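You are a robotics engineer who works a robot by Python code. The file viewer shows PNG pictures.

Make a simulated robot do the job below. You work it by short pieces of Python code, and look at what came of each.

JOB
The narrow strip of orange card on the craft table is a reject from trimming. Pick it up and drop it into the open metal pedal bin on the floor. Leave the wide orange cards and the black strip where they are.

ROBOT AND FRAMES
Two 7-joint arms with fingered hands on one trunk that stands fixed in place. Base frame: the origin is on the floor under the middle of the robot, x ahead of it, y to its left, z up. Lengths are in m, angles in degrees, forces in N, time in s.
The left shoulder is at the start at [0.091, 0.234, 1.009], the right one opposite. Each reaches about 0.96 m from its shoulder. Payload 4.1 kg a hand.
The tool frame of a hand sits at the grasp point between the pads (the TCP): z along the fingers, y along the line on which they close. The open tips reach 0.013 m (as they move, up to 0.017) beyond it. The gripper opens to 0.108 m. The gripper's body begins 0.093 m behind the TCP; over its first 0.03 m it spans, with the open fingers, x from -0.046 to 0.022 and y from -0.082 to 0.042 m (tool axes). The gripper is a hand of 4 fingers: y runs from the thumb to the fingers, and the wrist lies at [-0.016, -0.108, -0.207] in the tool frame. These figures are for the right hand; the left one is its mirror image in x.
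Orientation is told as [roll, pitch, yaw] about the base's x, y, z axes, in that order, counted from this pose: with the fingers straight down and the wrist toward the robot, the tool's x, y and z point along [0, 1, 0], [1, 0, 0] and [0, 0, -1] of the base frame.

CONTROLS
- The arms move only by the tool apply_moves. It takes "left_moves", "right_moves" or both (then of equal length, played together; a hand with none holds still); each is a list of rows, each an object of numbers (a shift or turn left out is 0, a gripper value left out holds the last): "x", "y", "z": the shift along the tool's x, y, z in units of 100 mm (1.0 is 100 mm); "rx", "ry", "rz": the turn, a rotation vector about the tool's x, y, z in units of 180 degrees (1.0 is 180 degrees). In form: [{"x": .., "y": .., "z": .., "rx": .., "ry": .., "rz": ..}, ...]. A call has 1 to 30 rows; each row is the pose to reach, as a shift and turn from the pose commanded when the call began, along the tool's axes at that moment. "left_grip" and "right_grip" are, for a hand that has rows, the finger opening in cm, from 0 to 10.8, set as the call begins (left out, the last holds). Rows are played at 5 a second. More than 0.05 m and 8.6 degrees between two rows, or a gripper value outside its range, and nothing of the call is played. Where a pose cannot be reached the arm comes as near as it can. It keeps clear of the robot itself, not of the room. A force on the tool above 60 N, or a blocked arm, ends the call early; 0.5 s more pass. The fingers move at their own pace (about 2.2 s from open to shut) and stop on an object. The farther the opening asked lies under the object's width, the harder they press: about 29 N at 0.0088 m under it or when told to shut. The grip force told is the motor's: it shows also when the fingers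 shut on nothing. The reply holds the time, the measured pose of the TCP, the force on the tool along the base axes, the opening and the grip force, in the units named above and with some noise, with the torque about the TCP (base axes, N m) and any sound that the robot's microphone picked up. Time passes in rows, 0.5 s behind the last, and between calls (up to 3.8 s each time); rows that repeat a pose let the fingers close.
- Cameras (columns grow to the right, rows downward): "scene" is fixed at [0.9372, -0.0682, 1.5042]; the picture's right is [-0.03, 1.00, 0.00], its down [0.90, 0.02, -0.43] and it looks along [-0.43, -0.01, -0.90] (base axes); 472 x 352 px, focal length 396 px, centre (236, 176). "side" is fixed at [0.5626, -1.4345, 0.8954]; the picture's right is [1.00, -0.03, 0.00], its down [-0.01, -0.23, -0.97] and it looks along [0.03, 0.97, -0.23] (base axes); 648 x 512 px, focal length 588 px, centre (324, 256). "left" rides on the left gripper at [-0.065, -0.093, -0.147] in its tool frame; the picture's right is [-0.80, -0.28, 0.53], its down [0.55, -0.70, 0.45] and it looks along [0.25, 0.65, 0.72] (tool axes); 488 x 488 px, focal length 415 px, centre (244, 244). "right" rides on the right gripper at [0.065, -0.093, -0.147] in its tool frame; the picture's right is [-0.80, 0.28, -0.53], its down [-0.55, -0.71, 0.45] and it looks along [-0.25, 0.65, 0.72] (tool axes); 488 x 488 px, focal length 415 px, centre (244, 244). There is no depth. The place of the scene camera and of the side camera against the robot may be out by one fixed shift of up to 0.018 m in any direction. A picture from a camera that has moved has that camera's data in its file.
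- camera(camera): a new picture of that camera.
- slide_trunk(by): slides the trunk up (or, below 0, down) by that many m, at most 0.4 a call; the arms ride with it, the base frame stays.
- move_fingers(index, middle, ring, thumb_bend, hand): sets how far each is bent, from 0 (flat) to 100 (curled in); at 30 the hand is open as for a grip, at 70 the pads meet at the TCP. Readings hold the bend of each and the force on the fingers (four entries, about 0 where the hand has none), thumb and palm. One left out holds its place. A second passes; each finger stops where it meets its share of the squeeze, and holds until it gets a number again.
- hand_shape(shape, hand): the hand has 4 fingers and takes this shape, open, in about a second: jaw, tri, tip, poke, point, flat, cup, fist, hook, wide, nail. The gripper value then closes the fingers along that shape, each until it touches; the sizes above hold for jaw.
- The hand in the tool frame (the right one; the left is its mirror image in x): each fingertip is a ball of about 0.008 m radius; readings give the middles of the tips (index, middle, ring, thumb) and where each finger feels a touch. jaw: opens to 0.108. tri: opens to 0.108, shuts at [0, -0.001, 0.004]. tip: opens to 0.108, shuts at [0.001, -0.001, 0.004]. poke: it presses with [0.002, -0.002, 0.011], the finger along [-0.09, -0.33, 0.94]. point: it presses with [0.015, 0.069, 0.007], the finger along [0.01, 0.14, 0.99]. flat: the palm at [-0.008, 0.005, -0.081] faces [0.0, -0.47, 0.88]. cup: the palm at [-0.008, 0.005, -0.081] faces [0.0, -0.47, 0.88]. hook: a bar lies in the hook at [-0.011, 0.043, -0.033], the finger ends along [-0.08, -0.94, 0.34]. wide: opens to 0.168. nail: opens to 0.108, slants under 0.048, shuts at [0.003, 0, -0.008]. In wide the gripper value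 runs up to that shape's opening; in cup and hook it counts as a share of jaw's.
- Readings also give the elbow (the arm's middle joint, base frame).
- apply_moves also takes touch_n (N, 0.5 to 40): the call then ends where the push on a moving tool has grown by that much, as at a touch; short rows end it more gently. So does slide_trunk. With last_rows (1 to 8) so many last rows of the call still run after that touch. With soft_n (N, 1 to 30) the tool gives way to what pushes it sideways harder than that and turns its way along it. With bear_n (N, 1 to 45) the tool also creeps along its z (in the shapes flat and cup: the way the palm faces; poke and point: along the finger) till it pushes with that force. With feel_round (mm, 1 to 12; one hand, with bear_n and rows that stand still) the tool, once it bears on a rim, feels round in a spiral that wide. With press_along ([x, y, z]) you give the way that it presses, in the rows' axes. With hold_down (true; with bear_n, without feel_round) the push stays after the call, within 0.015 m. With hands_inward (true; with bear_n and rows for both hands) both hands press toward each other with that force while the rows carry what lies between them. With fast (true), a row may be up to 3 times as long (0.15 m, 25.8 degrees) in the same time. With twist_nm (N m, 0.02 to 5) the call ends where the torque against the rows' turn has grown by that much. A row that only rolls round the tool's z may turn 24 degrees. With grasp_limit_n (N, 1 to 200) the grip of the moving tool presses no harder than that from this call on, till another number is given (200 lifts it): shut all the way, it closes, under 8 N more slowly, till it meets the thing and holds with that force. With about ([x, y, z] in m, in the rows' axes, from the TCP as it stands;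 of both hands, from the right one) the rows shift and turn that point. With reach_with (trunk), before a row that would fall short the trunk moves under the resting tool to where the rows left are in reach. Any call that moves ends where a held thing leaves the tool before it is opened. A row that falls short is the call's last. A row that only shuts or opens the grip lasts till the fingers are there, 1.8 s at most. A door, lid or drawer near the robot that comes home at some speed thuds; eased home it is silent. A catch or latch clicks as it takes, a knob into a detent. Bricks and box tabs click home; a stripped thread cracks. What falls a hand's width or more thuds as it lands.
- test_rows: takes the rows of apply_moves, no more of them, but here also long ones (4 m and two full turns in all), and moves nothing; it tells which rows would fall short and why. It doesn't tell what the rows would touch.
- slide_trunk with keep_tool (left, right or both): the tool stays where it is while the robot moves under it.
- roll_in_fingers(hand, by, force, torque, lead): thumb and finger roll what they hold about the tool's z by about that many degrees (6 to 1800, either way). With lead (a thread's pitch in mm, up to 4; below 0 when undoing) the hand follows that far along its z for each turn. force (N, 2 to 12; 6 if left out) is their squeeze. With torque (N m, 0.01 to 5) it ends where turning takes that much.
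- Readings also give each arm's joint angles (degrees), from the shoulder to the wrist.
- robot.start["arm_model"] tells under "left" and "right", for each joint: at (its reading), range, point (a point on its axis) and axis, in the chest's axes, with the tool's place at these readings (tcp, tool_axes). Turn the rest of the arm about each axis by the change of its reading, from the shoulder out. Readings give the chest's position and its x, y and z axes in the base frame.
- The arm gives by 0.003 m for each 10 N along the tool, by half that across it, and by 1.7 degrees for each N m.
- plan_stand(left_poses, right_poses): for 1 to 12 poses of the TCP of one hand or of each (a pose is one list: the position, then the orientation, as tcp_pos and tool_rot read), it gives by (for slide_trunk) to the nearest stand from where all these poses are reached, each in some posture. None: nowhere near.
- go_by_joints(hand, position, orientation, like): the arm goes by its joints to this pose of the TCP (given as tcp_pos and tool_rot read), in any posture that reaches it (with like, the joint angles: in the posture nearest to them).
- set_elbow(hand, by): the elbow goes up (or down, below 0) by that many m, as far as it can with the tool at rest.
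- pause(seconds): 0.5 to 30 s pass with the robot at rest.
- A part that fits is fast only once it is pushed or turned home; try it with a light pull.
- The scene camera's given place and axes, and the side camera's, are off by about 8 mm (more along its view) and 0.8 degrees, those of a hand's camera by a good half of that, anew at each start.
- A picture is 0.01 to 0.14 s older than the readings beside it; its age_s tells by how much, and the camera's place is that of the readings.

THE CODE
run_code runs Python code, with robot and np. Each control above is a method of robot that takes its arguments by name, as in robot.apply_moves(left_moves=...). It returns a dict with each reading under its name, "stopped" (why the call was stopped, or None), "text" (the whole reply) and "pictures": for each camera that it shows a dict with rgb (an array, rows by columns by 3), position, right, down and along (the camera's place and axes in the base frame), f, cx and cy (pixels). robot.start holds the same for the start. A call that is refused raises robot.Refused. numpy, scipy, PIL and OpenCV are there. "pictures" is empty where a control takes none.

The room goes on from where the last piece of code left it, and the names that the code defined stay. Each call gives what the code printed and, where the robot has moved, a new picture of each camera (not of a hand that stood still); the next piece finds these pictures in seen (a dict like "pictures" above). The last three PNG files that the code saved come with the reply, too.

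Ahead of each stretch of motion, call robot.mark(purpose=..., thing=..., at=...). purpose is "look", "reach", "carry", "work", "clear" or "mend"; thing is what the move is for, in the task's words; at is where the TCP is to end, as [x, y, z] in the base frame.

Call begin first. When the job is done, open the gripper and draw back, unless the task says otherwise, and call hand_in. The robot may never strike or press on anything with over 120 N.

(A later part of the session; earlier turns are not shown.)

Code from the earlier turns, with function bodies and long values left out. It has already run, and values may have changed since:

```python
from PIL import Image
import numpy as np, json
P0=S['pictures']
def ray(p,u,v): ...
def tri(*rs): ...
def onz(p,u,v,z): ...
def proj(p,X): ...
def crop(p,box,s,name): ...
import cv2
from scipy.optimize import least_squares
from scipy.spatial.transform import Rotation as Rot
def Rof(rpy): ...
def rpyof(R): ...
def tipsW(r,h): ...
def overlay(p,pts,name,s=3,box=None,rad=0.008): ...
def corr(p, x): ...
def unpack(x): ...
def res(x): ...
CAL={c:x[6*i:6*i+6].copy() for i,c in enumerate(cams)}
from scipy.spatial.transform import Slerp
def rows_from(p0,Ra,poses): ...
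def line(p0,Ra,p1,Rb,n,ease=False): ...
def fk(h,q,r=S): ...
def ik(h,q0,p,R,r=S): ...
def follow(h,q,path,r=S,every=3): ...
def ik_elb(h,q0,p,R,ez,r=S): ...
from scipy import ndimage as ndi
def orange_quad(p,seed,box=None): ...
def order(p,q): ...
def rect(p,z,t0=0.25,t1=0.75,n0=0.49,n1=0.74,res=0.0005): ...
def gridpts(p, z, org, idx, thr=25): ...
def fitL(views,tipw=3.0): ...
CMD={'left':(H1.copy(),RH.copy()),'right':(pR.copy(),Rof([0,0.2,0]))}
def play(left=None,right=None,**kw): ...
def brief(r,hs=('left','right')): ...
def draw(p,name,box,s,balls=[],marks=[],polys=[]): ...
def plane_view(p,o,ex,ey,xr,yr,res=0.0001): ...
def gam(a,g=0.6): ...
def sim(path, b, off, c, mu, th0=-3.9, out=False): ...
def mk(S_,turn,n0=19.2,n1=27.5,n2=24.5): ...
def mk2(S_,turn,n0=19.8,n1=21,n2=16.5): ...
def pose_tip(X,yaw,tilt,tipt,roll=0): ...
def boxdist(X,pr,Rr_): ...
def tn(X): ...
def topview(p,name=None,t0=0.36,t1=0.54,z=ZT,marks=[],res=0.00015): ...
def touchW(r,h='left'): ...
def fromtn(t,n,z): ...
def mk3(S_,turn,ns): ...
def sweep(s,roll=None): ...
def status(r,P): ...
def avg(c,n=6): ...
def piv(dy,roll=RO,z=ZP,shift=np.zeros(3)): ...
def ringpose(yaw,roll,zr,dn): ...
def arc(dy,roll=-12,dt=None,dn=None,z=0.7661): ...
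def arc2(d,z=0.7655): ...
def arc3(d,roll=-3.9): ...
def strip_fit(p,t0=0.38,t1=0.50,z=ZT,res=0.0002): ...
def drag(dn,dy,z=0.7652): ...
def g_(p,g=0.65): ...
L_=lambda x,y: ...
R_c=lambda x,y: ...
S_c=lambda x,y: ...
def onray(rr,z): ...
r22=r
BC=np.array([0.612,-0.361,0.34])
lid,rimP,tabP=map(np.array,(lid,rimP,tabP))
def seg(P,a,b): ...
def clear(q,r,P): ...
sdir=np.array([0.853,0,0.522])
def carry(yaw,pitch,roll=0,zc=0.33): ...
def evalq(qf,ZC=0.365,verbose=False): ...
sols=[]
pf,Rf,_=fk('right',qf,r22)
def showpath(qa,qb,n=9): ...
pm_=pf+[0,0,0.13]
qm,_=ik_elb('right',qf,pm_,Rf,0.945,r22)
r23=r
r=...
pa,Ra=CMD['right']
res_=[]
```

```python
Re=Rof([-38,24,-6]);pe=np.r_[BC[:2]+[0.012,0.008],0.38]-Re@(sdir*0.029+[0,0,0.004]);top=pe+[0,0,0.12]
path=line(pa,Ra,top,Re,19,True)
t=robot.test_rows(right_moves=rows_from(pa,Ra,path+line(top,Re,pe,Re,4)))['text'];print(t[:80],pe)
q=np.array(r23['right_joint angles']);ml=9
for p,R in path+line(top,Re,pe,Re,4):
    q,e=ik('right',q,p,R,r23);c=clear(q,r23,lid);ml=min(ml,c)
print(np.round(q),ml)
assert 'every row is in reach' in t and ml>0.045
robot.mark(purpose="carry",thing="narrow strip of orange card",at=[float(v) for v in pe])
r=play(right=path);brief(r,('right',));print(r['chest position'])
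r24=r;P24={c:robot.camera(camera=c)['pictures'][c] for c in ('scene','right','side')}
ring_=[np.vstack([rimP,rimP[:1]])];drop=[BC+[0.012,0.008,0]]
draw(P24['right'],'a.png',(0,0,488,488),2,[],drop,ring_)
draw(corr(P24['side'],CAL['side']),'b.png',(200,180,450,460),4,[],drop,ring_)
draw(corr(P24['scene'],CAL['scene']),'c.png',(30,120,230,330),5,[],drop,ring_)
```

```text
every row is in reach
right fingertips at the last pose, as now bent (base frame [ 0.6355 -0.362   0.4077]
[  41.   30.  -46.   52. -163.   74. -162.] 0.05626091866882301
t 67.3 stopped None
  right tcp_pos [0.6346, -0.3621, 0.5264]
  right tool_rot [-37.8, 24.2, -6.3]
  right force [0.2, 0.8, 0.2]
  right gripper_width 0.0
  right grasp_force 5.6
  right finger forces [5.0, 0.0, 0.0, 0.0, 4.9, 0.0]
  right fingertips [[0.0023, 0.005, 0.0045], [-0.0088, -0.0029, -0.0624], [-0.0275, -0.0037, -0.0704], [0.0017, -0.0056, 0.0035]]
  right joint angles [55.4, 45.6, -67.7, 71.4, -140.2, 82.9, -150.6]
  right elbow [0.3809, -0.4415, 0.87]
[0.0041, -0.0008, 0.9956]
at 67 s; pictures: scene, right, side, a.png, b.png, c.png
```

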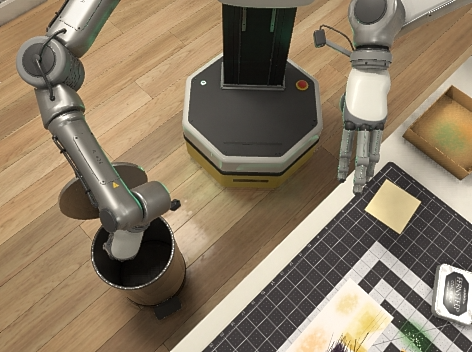

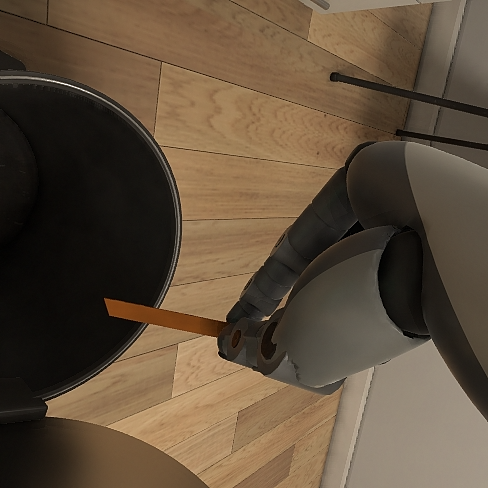

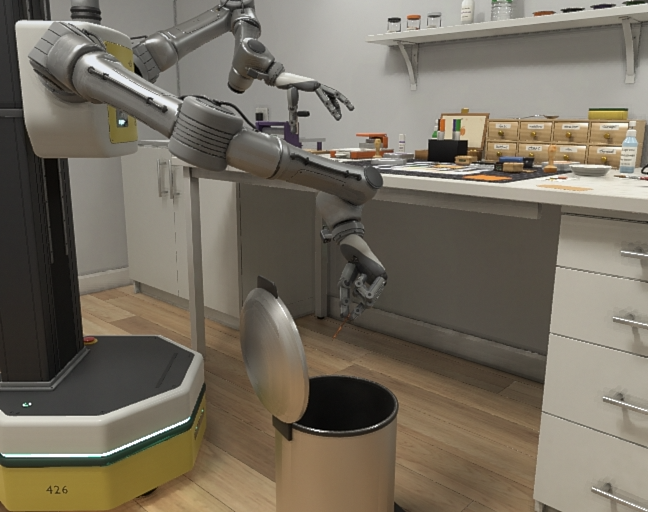

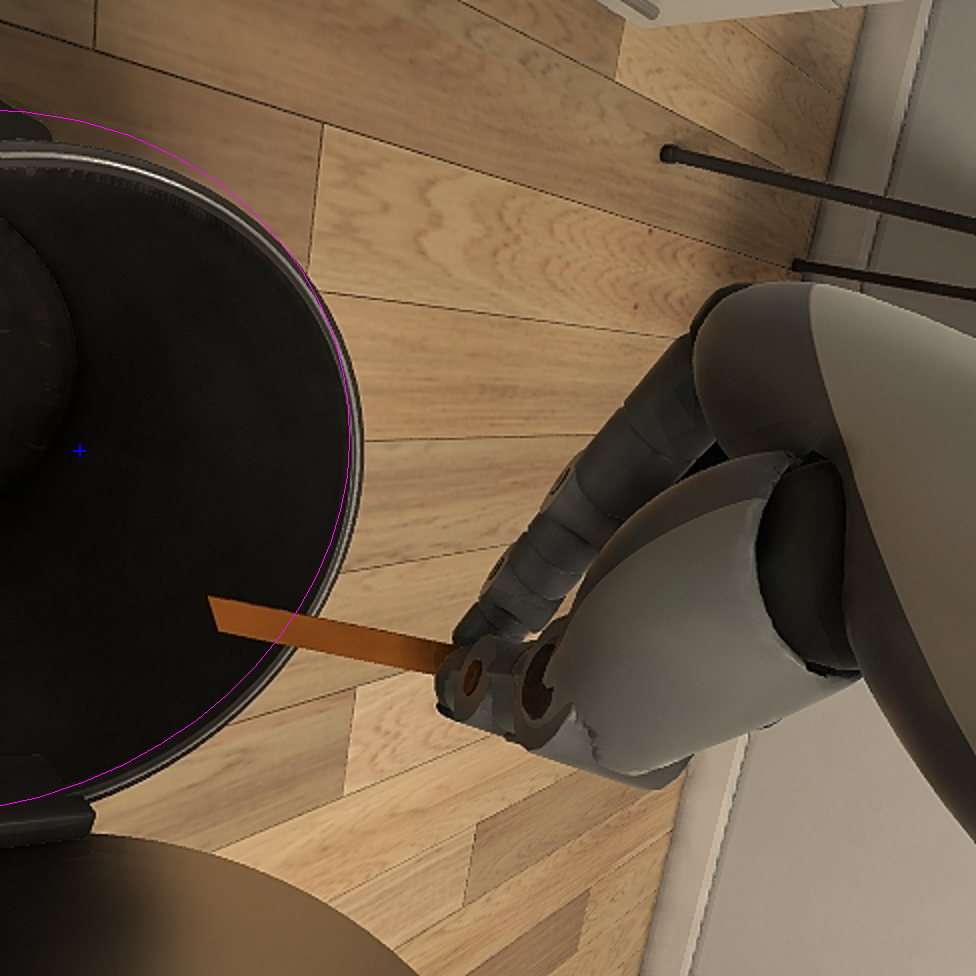

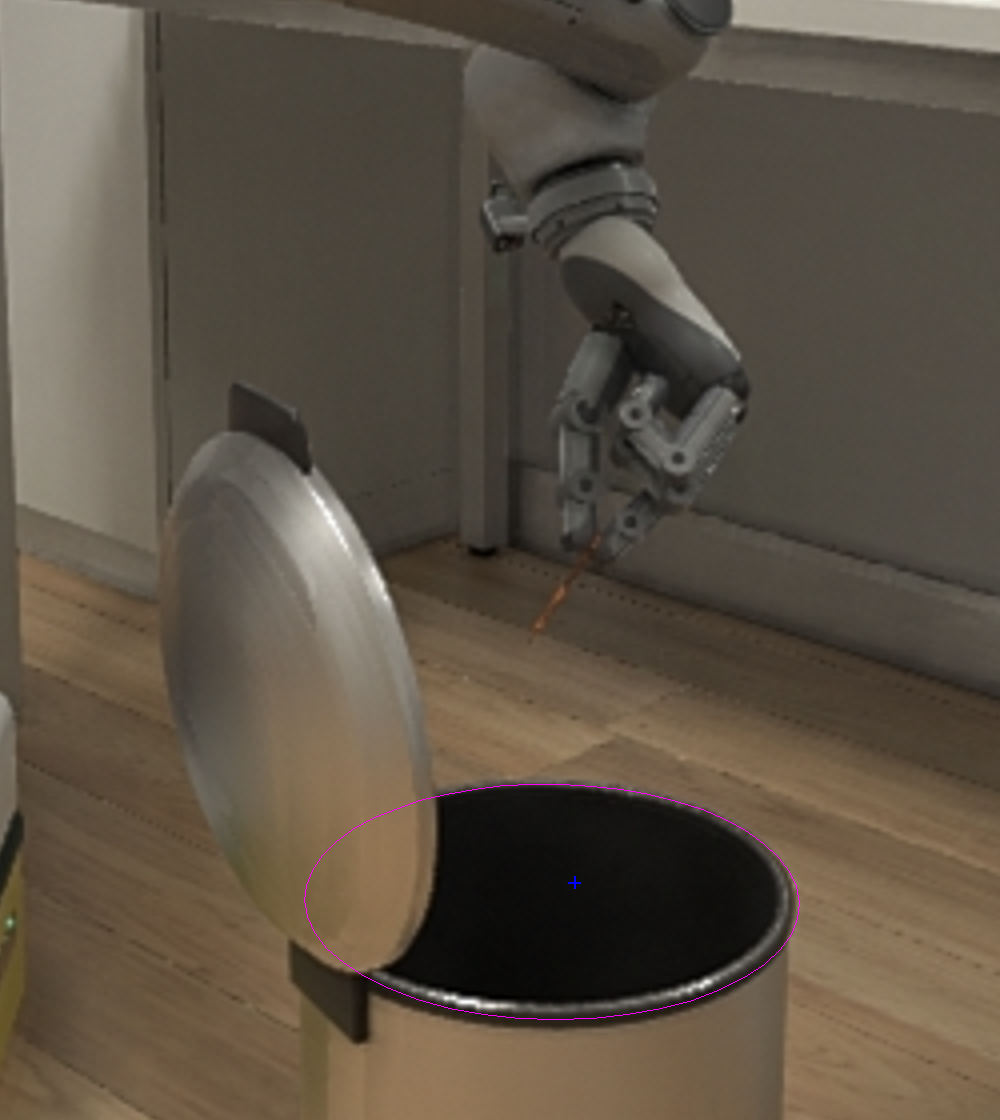

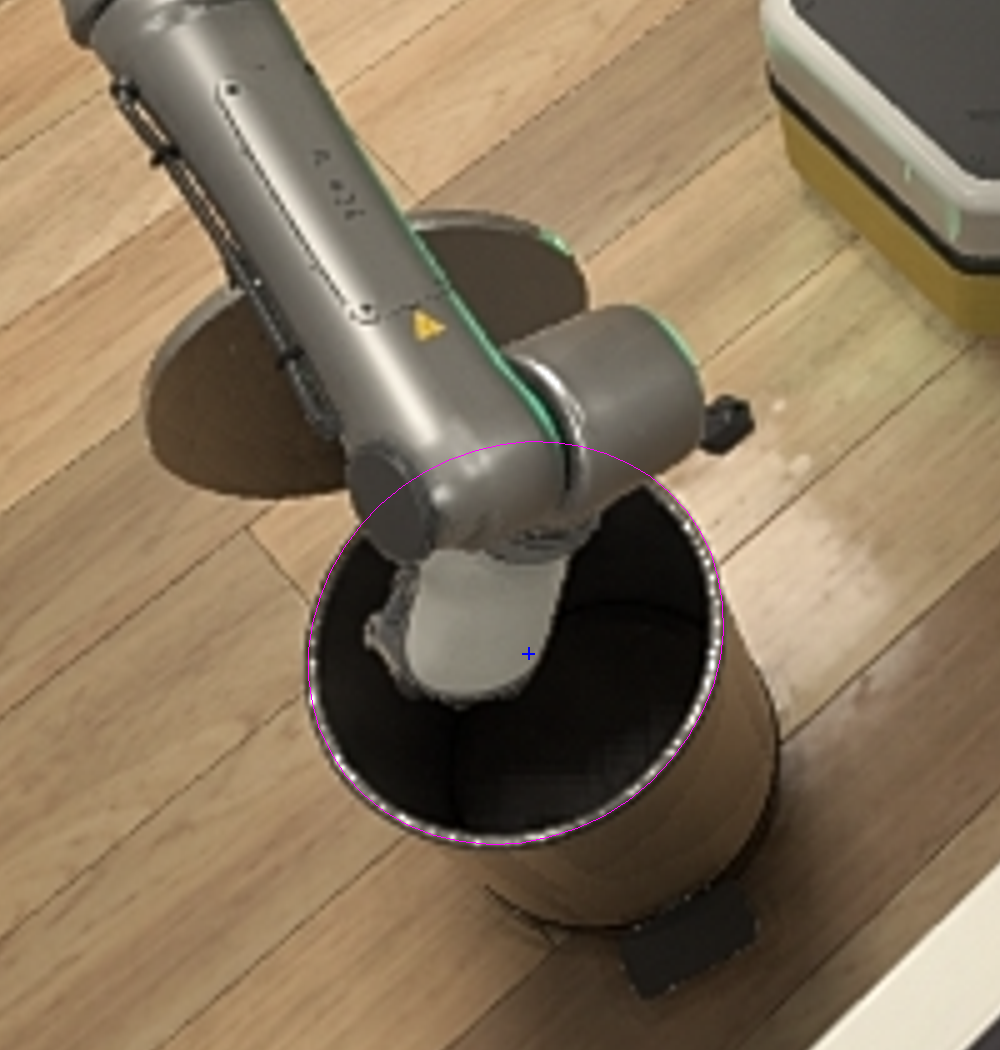

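```python
pts=[(0,143),(120,157),(240,205),(325,300),(363,440),(340,575),(270,690),(170,765),(100,795)]
W=np.array([onz(P24['right'],u/2,v/2,0.338) for u,v in pts])
f=least_squares(lambda x:np.hypot(W[:,0]-x[0],W[:,1]-x[1])-x[2],[.61,-.36,.12]);print(f.x,np.abs(f.fun).max())
cen2=(f.x[:2]+BC[:2])/2
pe=np.r_[cen2+[0.008,0.004],0.355]-Re@(sdir*0.029+[0,0,0.004]);print(pe)
path=line(*CMD['right'],pe,Re,7,True)
t=robot.test_rows(right_moves=rows_from(*CMD['right'],path))['text'];print(t[:200])
q=np.array(r24['right_joint angles'])
for p,R in path: q,e=ik('right',q,p,R,r24)
cl=(clear(q,r24,lid),clear(q,r24,rimP));print(np.round(q),e,cl)
assert 'every row is in reach' in t and cl[0]>0.045 and cl[1]>0.05
robot.mark(purpose="carry",thing="narrow strip of orange card",at=[float(v) for v in pe])
r=play(right=path);brief(r,('right',))
```

```text
[ 0.6129 -0.3751  0.1249] 0.002733178337277306
[ 0.6319 -0.373   0.3827]
every row is in reach
right fingertips at the last pose, as now bent (base frame): [[0.633, -0.373, 0.377], [0.654, -0.343, 0.434], [0.659, -0.353, 0.451], [0.623, -0.372, 0.383]]
[  49.   31.  -69.   44. -147.   64. -154.] 0.0008532837700858664 (np.float64(0.06106860090412177), np.float64(0.06351041924222475))
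t 69.2 stopped None
  right tcp_pos [0.6286, -0.3715, 0.3839]
  right tool_rot [-37.9, 24.2, -6.1]
  right force [-1.0, -0.3, -0.1]
  right gripper_width 0.0
  right grasp_force 6.0
  right finger forces [5.0, 0.0, 0.0, 0.0, 5.0, 0.0]
  right fingertips [[0.0023, 0.005, 0.0045], [-0.0088, -0.0029, -0.0624], [-0.0275, -0.0037, -0.0704], [0.0017, -0.0056, 0.0035]]
  right joint angles [51.5, 32.5, -77.1, 44.9, -140.9, 63.1, -150.0]
  right elbow [0.3881, -0.3719, 0.8054]
at 69 s; pictures: scene, right, side
```

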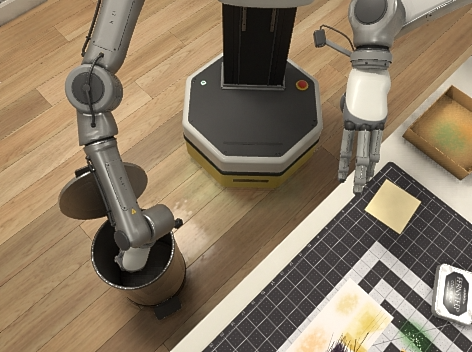

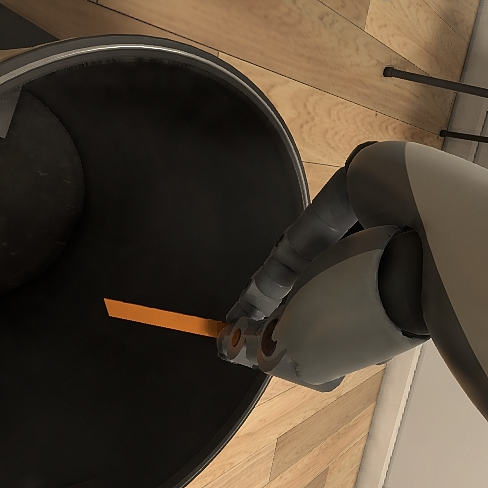

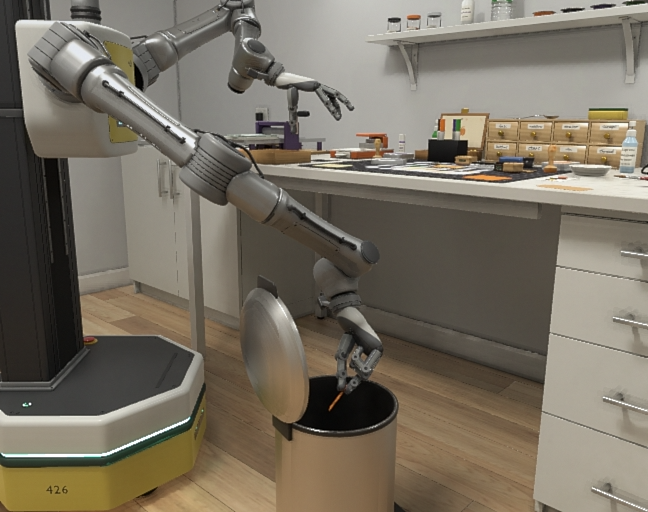

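```python
robot.mark(purpose="clear",thing="narrow strip of orange card",at=[float(v) for v in pe])
r=play(right=[CMD['right']],right_grip=5.0);brief(r,('right',));print(r['text'][-250:])
r25=r;P25={c:robot.camera(camera=c)['pictures'][c] for c in ('scene','right','side')}
Image.fromarray(gam(P25['right']['rgb'],0.6)).resize((976,976),Image.BICUBIC).save('a.png')
```

```text
t 71.2 stopped None
  right tcp_pos [0.6287, -0.3715, 0.3841]
  right tool_rot [-37.7, 24.1, -6.2]
  right force [0.7, -0.6, 0.0]
  right gripper_width 0.0493
  right grasp_force 0.1
  right finger forces [0.0, 0.0, 0.0, 0.0, 0.0, 0.0]
  right fingertips [[-0.0004, 0.0314, 0.0039], [-0.0085, -0.0038, -0.05], [-0.0269, -0.0068, -0.0594], [-0.0034, -0.0325, 0.0032]]
  right joint angles [51.5, 32.6, -77.2, 45.1, -141.0, 63.0, -149.9]
  right elbow [0.3851, -0.3723, 0.807]
23, 0.807]
right joints allow a turn about the tool's z of: [40.0, -10.0]
trunk travel left (down, up): [-0.501, 0.439]
chest position: [0.0039, -0.0004, 0.995]
chest axes: [[1.0, 0.0, -0.0043], [0.0, 1.0, 0.0001], [0.0043, -0.0001, 1.0]]
heard: thud
at 71 s; pictures: scene, right, side, a.png
```

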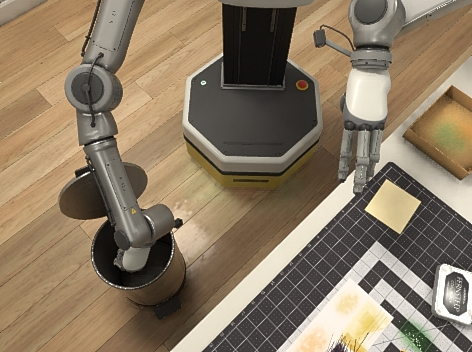

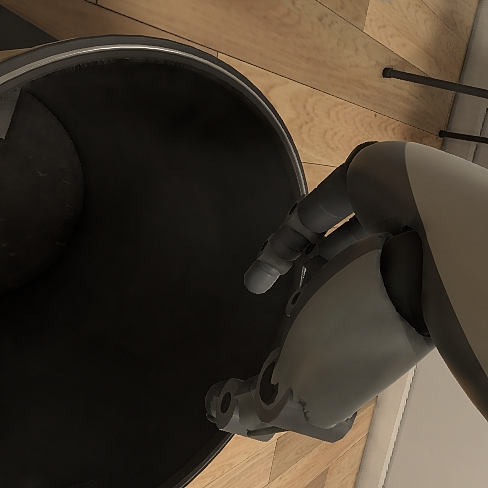

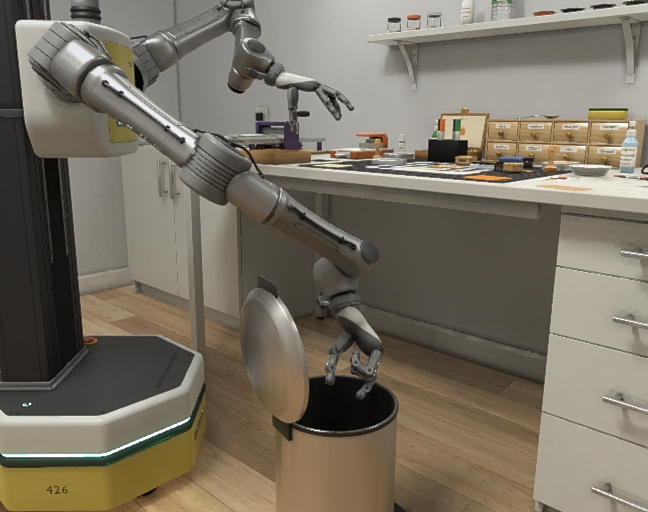

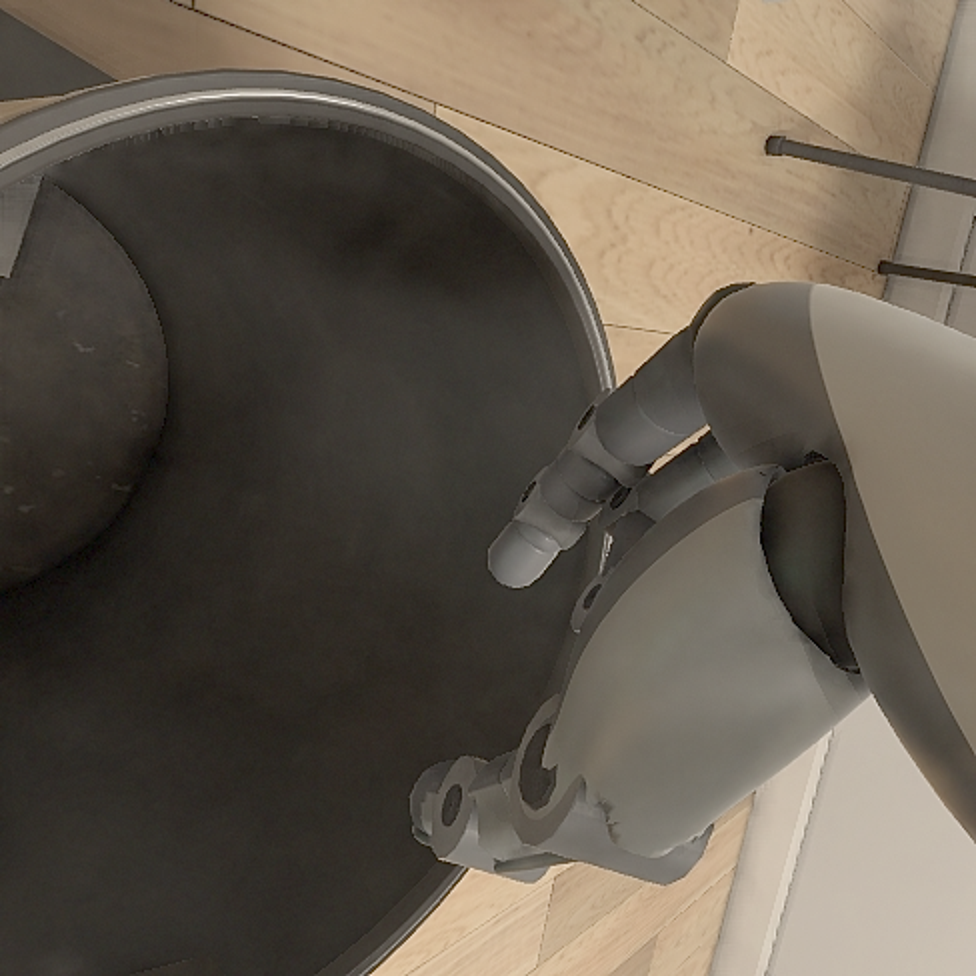

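```python
pa,Ra=CMD['right'];Rend=Rof([-10,28,-4]);pend=np.array([0.628,-0.44,0.68])
sl=Slerp([0,1],Rot.from_matrix([Ra,Rend]));path=[];n=12
for i in range(1,n+1):
    s=i/n;s=0.5*s+0.5*(3*s*s-2*s**3);w_=max(0,(s-0.25)/0.75)**1.3
    path.append((np.r_[pa[:2]+(pend-pa)[:2]*w_,pa[2]+(pend-pa)[2]*s],sl(w_).as_matrix()))
q=np.array(r25['right_joint angles']);cs=[]
for p,R in path:
    q,e=ik('right',q,p,R,r25);cs.append(round(clear(q,r25,lid),3))
print(cs,np.round(q))
t=robot.test_rows(right_moves=rows_from(pa,Ra,path))['text'];print(t[:200])
assert 'every row is in reach' in t and min(cs)>0.05
robot.mark(purpose="clear",thing="open metal pedal bin",at=[float(v) for v in pend])
r=play(right=path,right_grip=10.0);brief(r,('right',));print(r['text'][-120:])
P26={c:robot.camera(camera=c)['pictures'][c] for c in ('scene','right','side')}
Image.fromarray(gam(P26['right']['rgb'],0.6)).resize((976,976),Image.BICUBIC).save('a.png')
```

```text
[np.float64(0.073), np.float64(0.082), np.float64(0.094), np.float64(0.109), np.float64(0.123), np.float64(0.123), np.float64(0.12), np.float64(0.119), np.float64(0.119), np.float64(0.119), np.float64(0.122), np.float64(0.127)] [  59.   67.  -61.   71. -104.   77. -164.]
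every row is in reach
right fingertips at the last pose, as now bent (base frame): [[0.653, -0.442, 0.662], [0.647, -0.441, 0.728], [0.649, -0.457, 0.74], [0.596, -0.44, 0.693]]
t 74.6 stopped None
  right tcp_pos [0.6256, -0.4393, 0.6801]
  right tool_rot [-10.3, 28.0, -4.0]
  right force [-0.5, -0.4, -1.0]
  right gripper_width 0.0994
  right grasp_force 0.1
  right finger forces [0.0, 0.0, 0.0, 0.0, 0.0, 0.0]
  right fingertips [[0.0, 0.0575, 0.0043], [-0.0101, -0.0045, -0.0509], [-0.0269, -0.0068, -0.0594], [-0.0068, -0.0582, 0.0019]]
  right joint angles [59.1, 68.2, -62.1, 73.0, -103.7, 76.2, -163.1]
  right elbow [0.3199, -0.541, 0.9746]

chest position: [0.0045, -0.0005, 0.9981]
chest axes: [[1.0, 0.0, -0.0041], [0.0, 1.0, 0.0009], [0.0041, -0.0009, 1.0]]
at 75 s; pictures: scene, right, side, a.png
```

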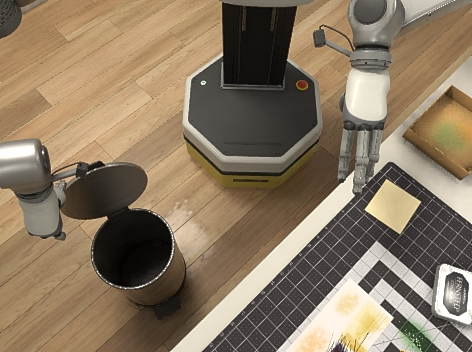

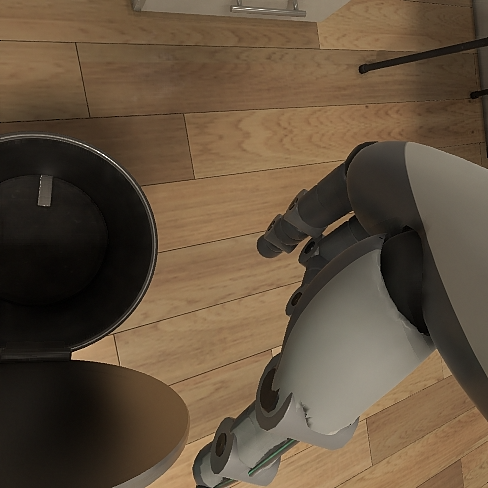

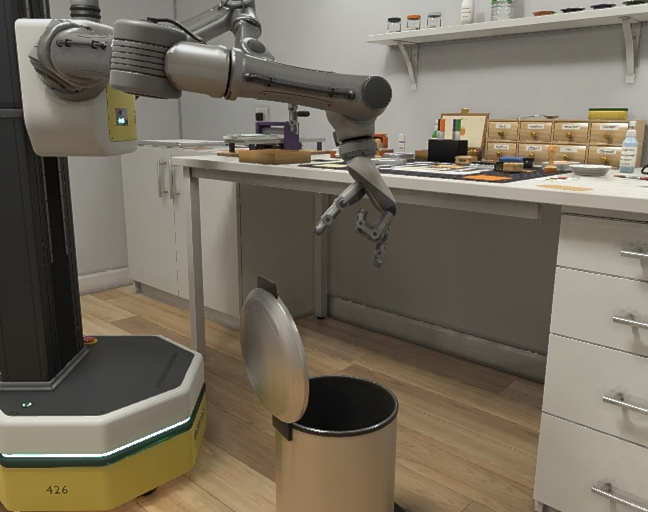

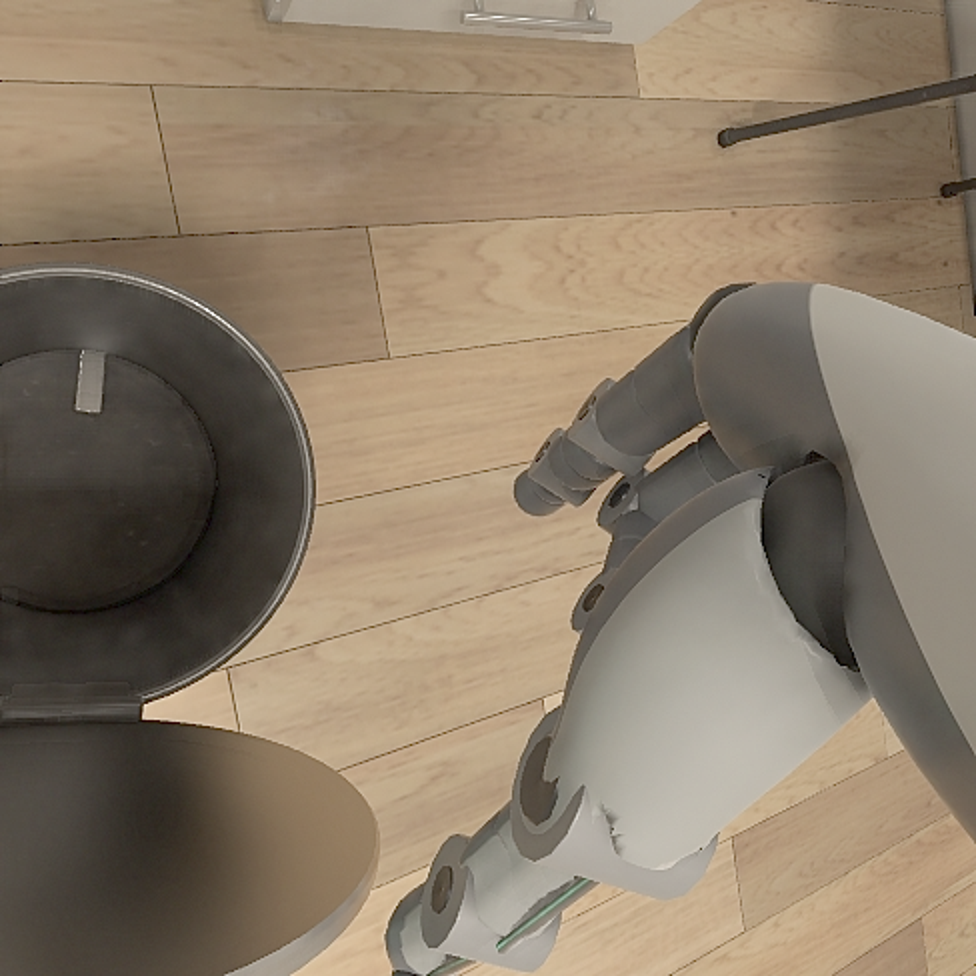

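```python
sc_=avg('scene',8);rt_=avg('right',8);sd_=avg('side',6)
Image.fromarray(gam(sc_['rgb'],0.45)).crop((80,195,200,325)).resize((1080,1170),Image.BICUBIC).save('a.png')
Image.fromarray(gam(rt_['rgb'],0.45)).crop((0,125,170,375)).resize((850,1250),Image.BICUBIC).save('b.png')
Image.fromarray(gam(sd_['rgb'],0.6)).crop((150,330,560,512)).resize((1640,728),Image.BICUBIC).save('c.png')
```

```text
at 75 s; pictures: a.png, b.png, c.png
```

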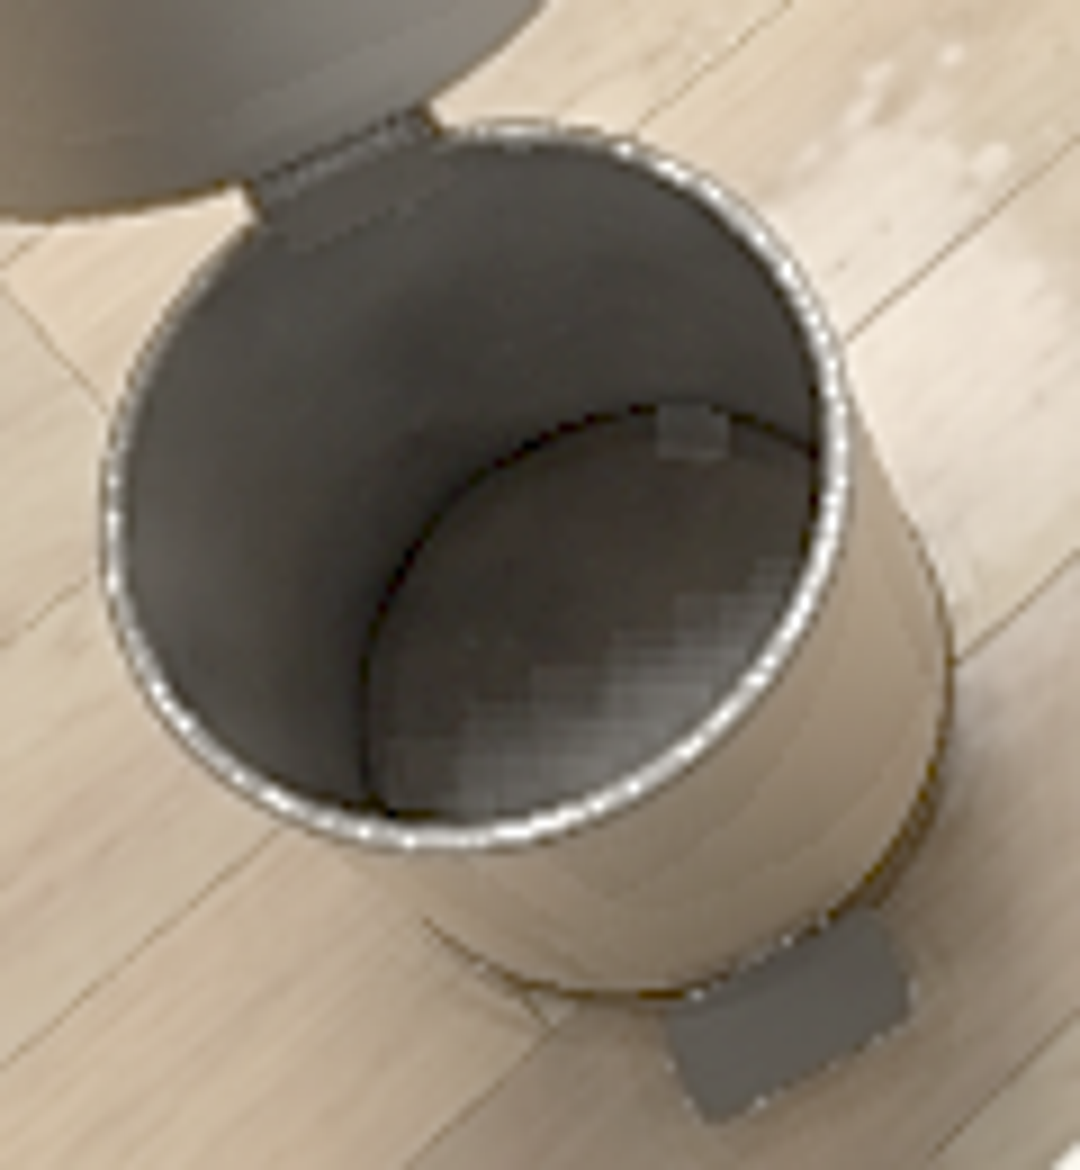

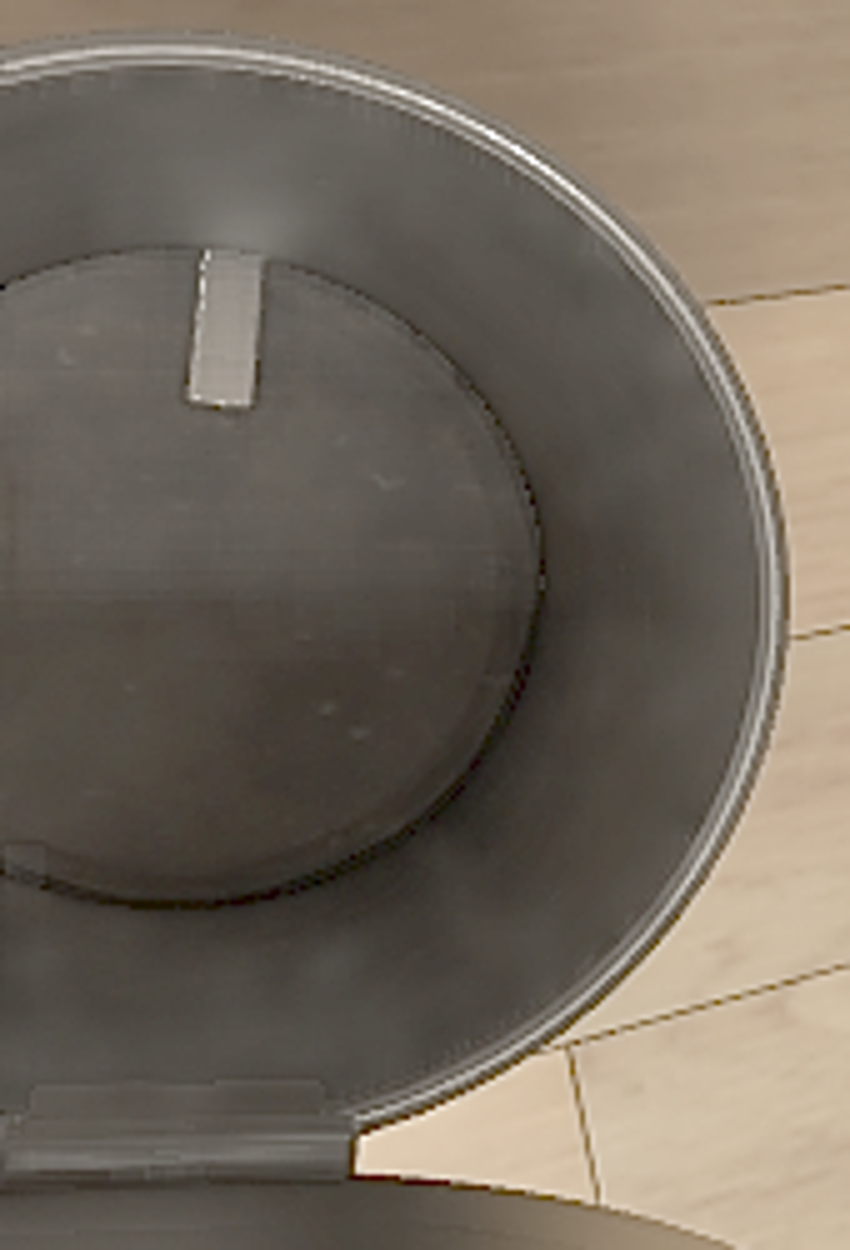

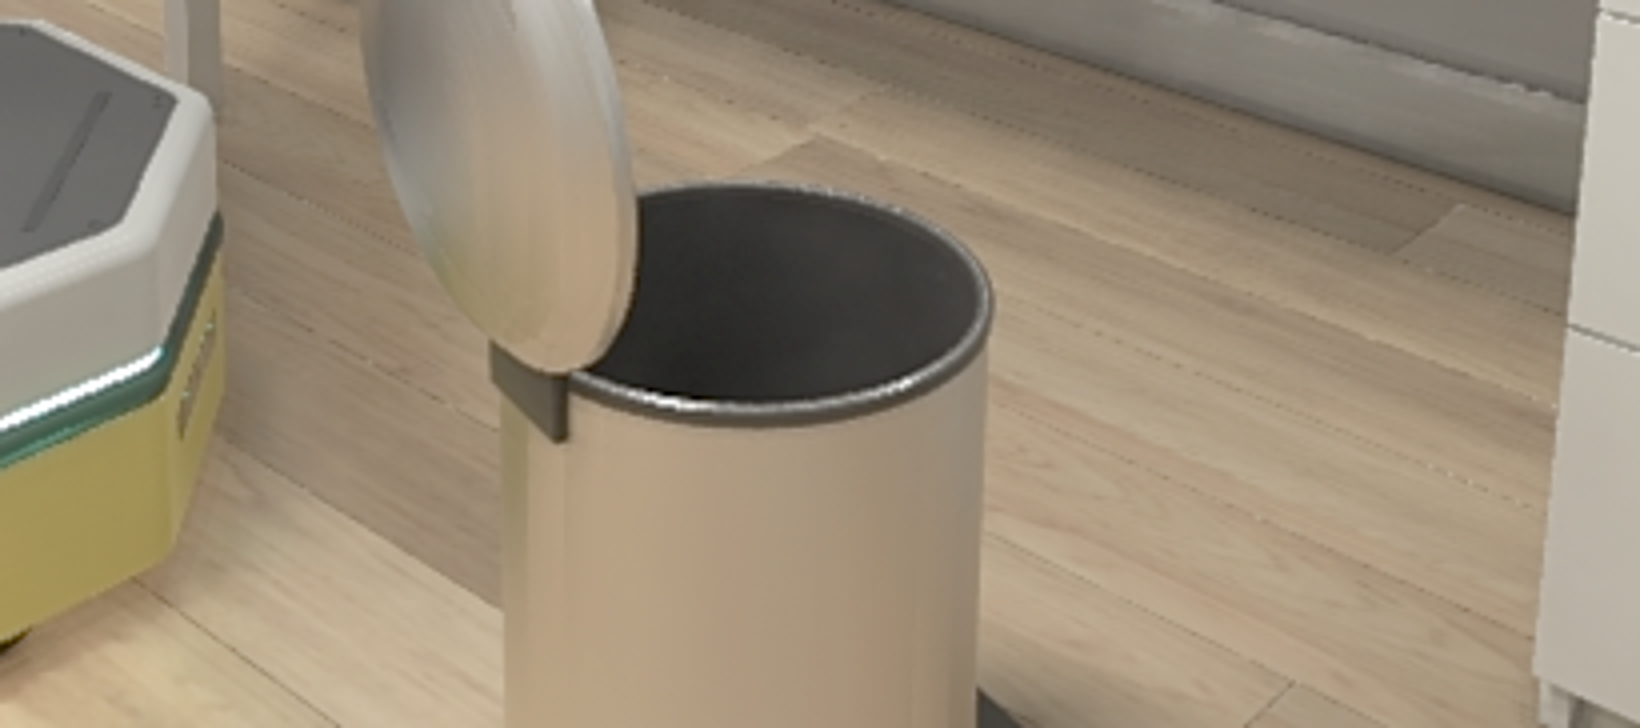

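```python
pa,Ra=CMD['right'];p=P26['right'];cam0=np.array(p['position']);print(cam0)
Rn=Rot.from_rotvec(-np.radians(13)*np.array(p['down'])/np.linalg.norm(p['down'])).as_matrix()
print(Rn@np.array(p['along'])@np.array(p['right']))
pn=cam0+Rn@(pa-cam0)+[0,0,0.02];Rb=Rn@Ra;print(pn,rpyof(Rb))
path=line(pa,Ra,pn,Rb,4,True)
q=np.array(r['right_joint angles']);cs=[]
for p_,R_ in path:
    q,e=ik('right',q,p_,R_,r25);cs.append(round(clear(q,r25,lid),3))
t=robot.test_rows(right_moves=rows_from(pa,Ra,path))['text'];print(cs,t[:120])
assert 'every row is in reach' in t and min(cs)>0.06 and Rn@np.array(p['along'])@np.array(p['right'])<0
robot.mark(purpose="look",thing="open metal pedal bin",at=[float(v) for v in pn])
r=play(right=path);brief(r,('right',))
rt_=avg('right',4);Image.fromarray(gam(rt_['rgb'],0.55)).crop((0,120,290,390)).resize((1160,1080),Image.BICUBIC).save('a.png')
```

```text
[ 0.6131 -0.347   0.8417]
-0.22489614996889665
[ 0.6058 -0.4082  0.685 ] [ 2.4938 35.5155  2.2381]
[np.float64(0.125), np.float64(0.122), np.float64(0.121), np.float64(0.12)] every row is in reach
right fingertips at the last pose, as now bent (base frame): [[0.649, -0.405, 0.648], [0.631, -0.4
t 75.8 stopped None
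  right tcp_pos [0.6046, -0.4073, 0.6848]
  right tool_rot [2.4, 35.6, 2.0]
  right force [-0.4, 0.3, 1.0]
  right gripper_width 0.0994
  right grasp_force 0.1
  right finger forces [0.1, 0.1, 0.0, 0.1, 0.0, 0.1]
  right fingertips [[0.0, 0.0575, 0.0043], [-0.0101, -0.0045, -0.0509], [-0.0269, -0.0068, -0.0594], [-0.0068, -0.0582, 0.0019]]
  right joint angles [57.2, 66.8, -59.5, 69.4, -92.4, 80.5, -167.7]
  right elbow [0.324, -0.5357, 0.9619]
at 76 s; pictures: scene, right, side, a.png
```

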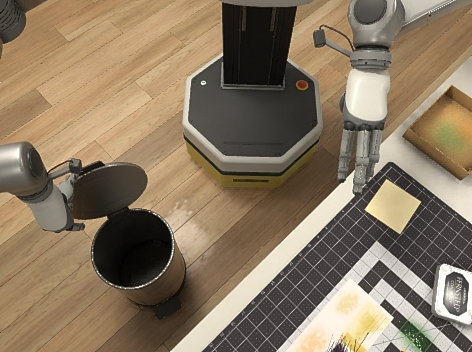

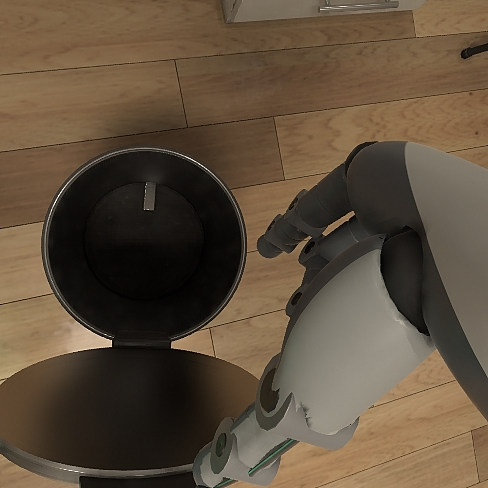

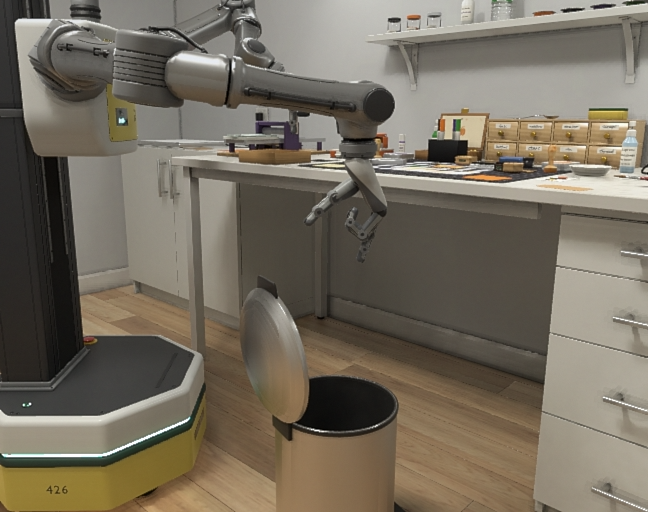

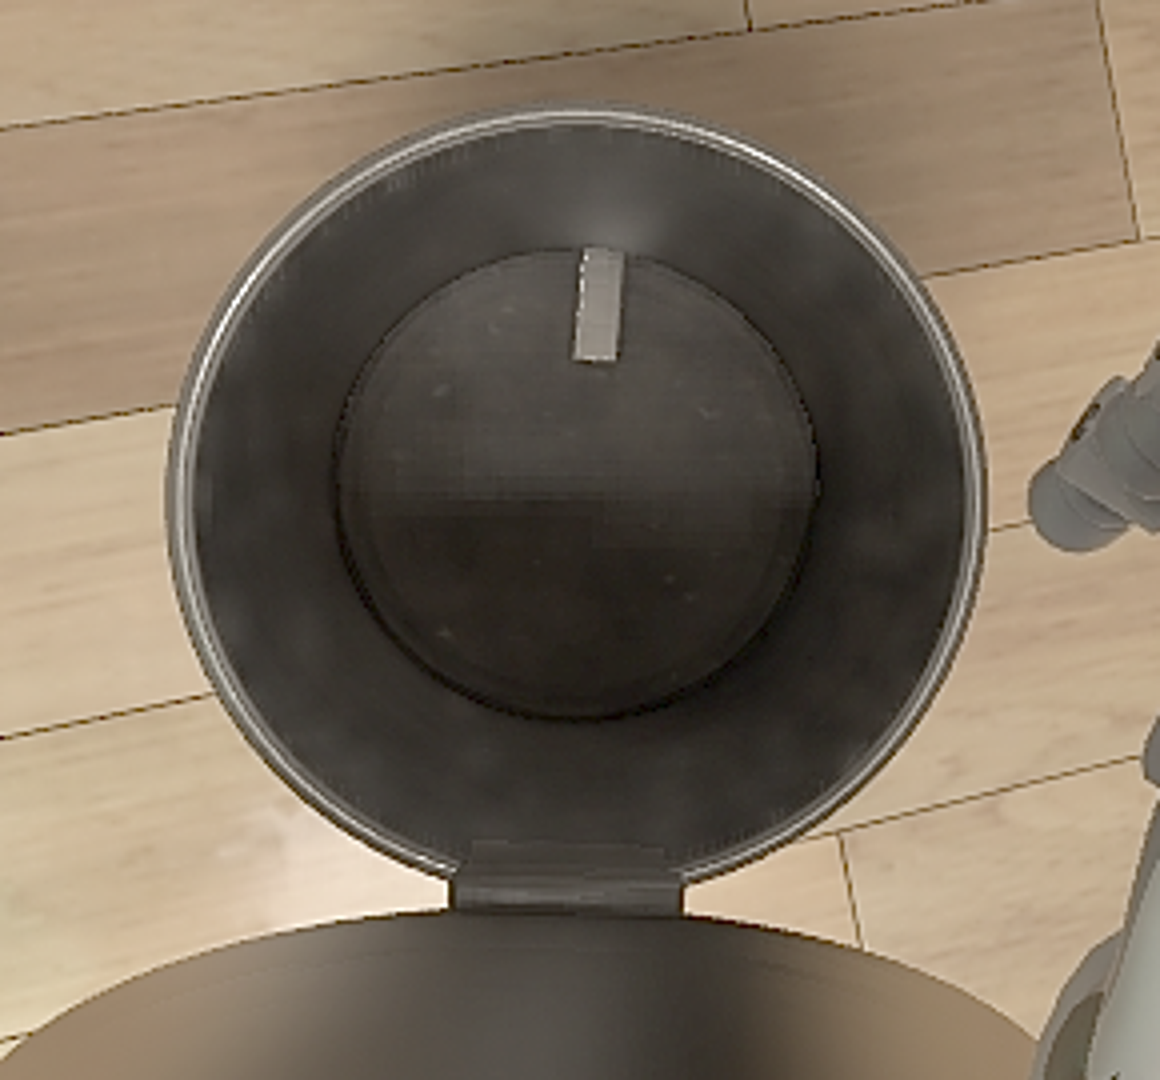

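```python
sc_=avg('scene',8);sd_=avg('side',8);rt_=avg('right',8);lf_=avg('left',4)
def diffimg(a,b):
    a=cv2.GaussianBlur(a.astype(np.float32),(0,0),0.7);b=cv2.GaussianBlur(b.astype(np.float32),(0,0),0.7)
    g=np.median(a.reshape(-1,3),0)/np.median(b.reshape(-1,3),0);return np.clip(128+4*(a-b*g),0,255).astype(np.uint8)
Image.fromarray(diffimg(sc_['rgb'],P0['scene']['rgb'])).resize((1416,1056),Image.BICUBIC).save('a.png')
Image.fromarray(diffimg(sd_['rgb'],P0['side']['rgb'])).resize((1296,1024),Image.BICUBIC).save('b.png')
a=rt_['rgb'].astype(float);rb=(a[...,0]+3)/(a[...,2]+3)
Image.fromarray(np.hstack([gam(rt_['rgb'],0.6),np.repeat(np.clip((rb-0.8)*110,0,255).astype(np.uint8)[...,None],3,2)])).resize((1952,976),Image.BICUBIC).save('c.png')
for nm,p in (('scene',sc_),('side',sd_),('right',rt_)):
    hsv=cv2.cvtColor(p['rgb'],cv2.COLOR_RGB2HSV);m=(hsv[...,0]<18)&(hsv[...,0]>5)&(hsv[...,1]>165)&(hsv[...,2]>35);lab,k=ndi.label(m)
    print(nm,[(int((lab==i).sum()),np.round(ndi.center_of_mass(lab==i)[::-1]).tolist()) for i in range(1,k+1) if (lab==i).sum()>=3])
```

```text
scene [(23, [301.0, 85.0]), (15, [448.0, 91.0]), (6, [90.0, 218.0]), (3, [185.0, 270.0])]
side [(6, [544.0, 13.0]), (10, [538.0, 13.0]), (4, [410.0, 18.0]), (43, [441.0, 125.0]), (5, [381.0, 135.0]), (3, [570.0, 137.0]), (49, [383.0, 140.0]), (12, [332.0, 153.0]), (10, [381.0, 153.0]), (4, [477.0, 154.0]), (3, [478.0, 157.0]), (29, [550.0, 170.0]), (27, [488.0, 177.0]), (19, [88.0, 341.0]), (29, [76.0, 511.0]), (4, [98.0, 511.0]), (5, [103.0, 511.0])]
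right [(4, [442.0, 35.0]), (4, [394.0, 39.0]), (3, [383.0, 40.0]), (4, [372.0, 41.0]), (4, [360.0, 42.0]), (4, [260.0, 51.0]), (5, [238.0, 53.0]), (5, [216.0, 55.0]), (3, [161.0, 60.0]), (4, [166.0, 60.0]), (3, [154.0, 61.0]), (3, [143.0, 62.0]), (3, [132.0, 63.0]), (6, [120.0, 64.0]), (3, [98.0, 66.0]), (3, [83.0, 67.0]), (3, [87.0, 67.0]), (5, [176.0, 69.0]), (3, [72.0, 68.0]), (3, [76.0, 68.0]), (3, [65.0, 69.0]), (4, [40.0, 71.0]), (3, [30.0, 72.0]), (4, [18.0, 73.0]), (4, [177.0, 74.0]), (4, [4.0, 74.0]), (3, [178.0, 79.0]), (4, [179.0, 84.0]), (3, [180.0, 89.0]), (4, [181.0, 96.0]), (4, [442.0, 94.0]), (3, [433.0, 95.0]), (3, [426.0, 96.0]), (3, [411.0, 98.0]), (4, [182.0, 100.0]), (3, [388.0, 101.0]), (4, [183.0, 106.0]), (3, [356.0, 105.0]), (5, [341.0, 107.0]), (3, [333.0, 108.0]), (4, [184.0, 110.0]), (4, [318.0, 110.0]), (3, [310.0, 111.0]), (3, [302.0, 112.0]), (5, [295.0, 113.0]), (5, [288.0, 114.0]), (3, [279.0, 115.0]), (3, [259.0, 118.0]), (3, [249.0, 119.0]), (4, [186.0, 122.0]), (5, [235.0, 121.0]), (3, [229.0, 122.0]), (3, [206.0, 125.0]), (3, [275.0, 127.0]), (4, [276.0, 134.0]), (3, [277.0, 138.0]), (3, [107.0, 138.0]), (3, [88.0, 140.0]), (4, [82.0, 141.0]), (6, [66.0, 143.0]), (4, [278.0, 144.0]), (5, [44.0, 146.0]), (4, [482.0, 146.0]), (5, [36.0, 147.0]), (3, [30.0, 148.0]), (4, [22.0, 149.0]), (3, [279.0, 150.0]), (5, [14.0, 150.0]), (4, [458.0, 150.0]), (3, [7.0, 151.0]), (4, [452.0, 151.0]), (4, [282.0, 168.0]), (4, [283.0, 172.0]), (4, [324.0, 173.0]), (4, [318.0, 174.0]), (4, [312.0, 175.0]), (4, [306.0, 176.0]), (3, [300.0, 177.0]), (3, [293.0, 178.0]), (4, [288.0, 179.0]), (4, [282.0, 180.0]), (4, [276.0, 181.0]), (4, [270.0, 182.0]), (4, [264.0, 183.0]), (5, [258.0, 184.0]), (4, [252.0, 185.0]), (5, [241.0, 187.0]), (4, [234.0, 188.0]), (3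, [41.0, 221.0]), (5, [24.0, 224.0]), (5, [18.0, 225.0]), (4, [12.0, 226.0]), (4, [6.0, 227.0]), (3, [245.0, 230.0]), (17, [246.0, 245.0]), (4, [252.0, 251.0]), (4, [48.0, 294.0]), (3, [39.0, 296.0]), (3, [34.0, 297.0]), (4, [30.0, 298.0]), (3, [20.0, 300.0]), (3, [15.0, 301.0]), (4, [10.0, 302.0]), (3, [219.0, 325.0]), (3, [215.0, 326.0]), (3, [211.0, 327.0]), (4, [210.0, 332.0]), (4, [211.0, 336.0]), (3, [212.0, 342.0]), (3, [213.0, 347.0]), (3, [80.0, 351.0]), (4, [214.0, 352.0]), (4, [206.0, 355.0]), (3, [209.0, 356.0]), (3, [213.0, 357.0]), (3, [472.0, 436.0]), (3, [473.0, 443.0])]
at 76 s; pictures: a.png, b.png, c.png
```

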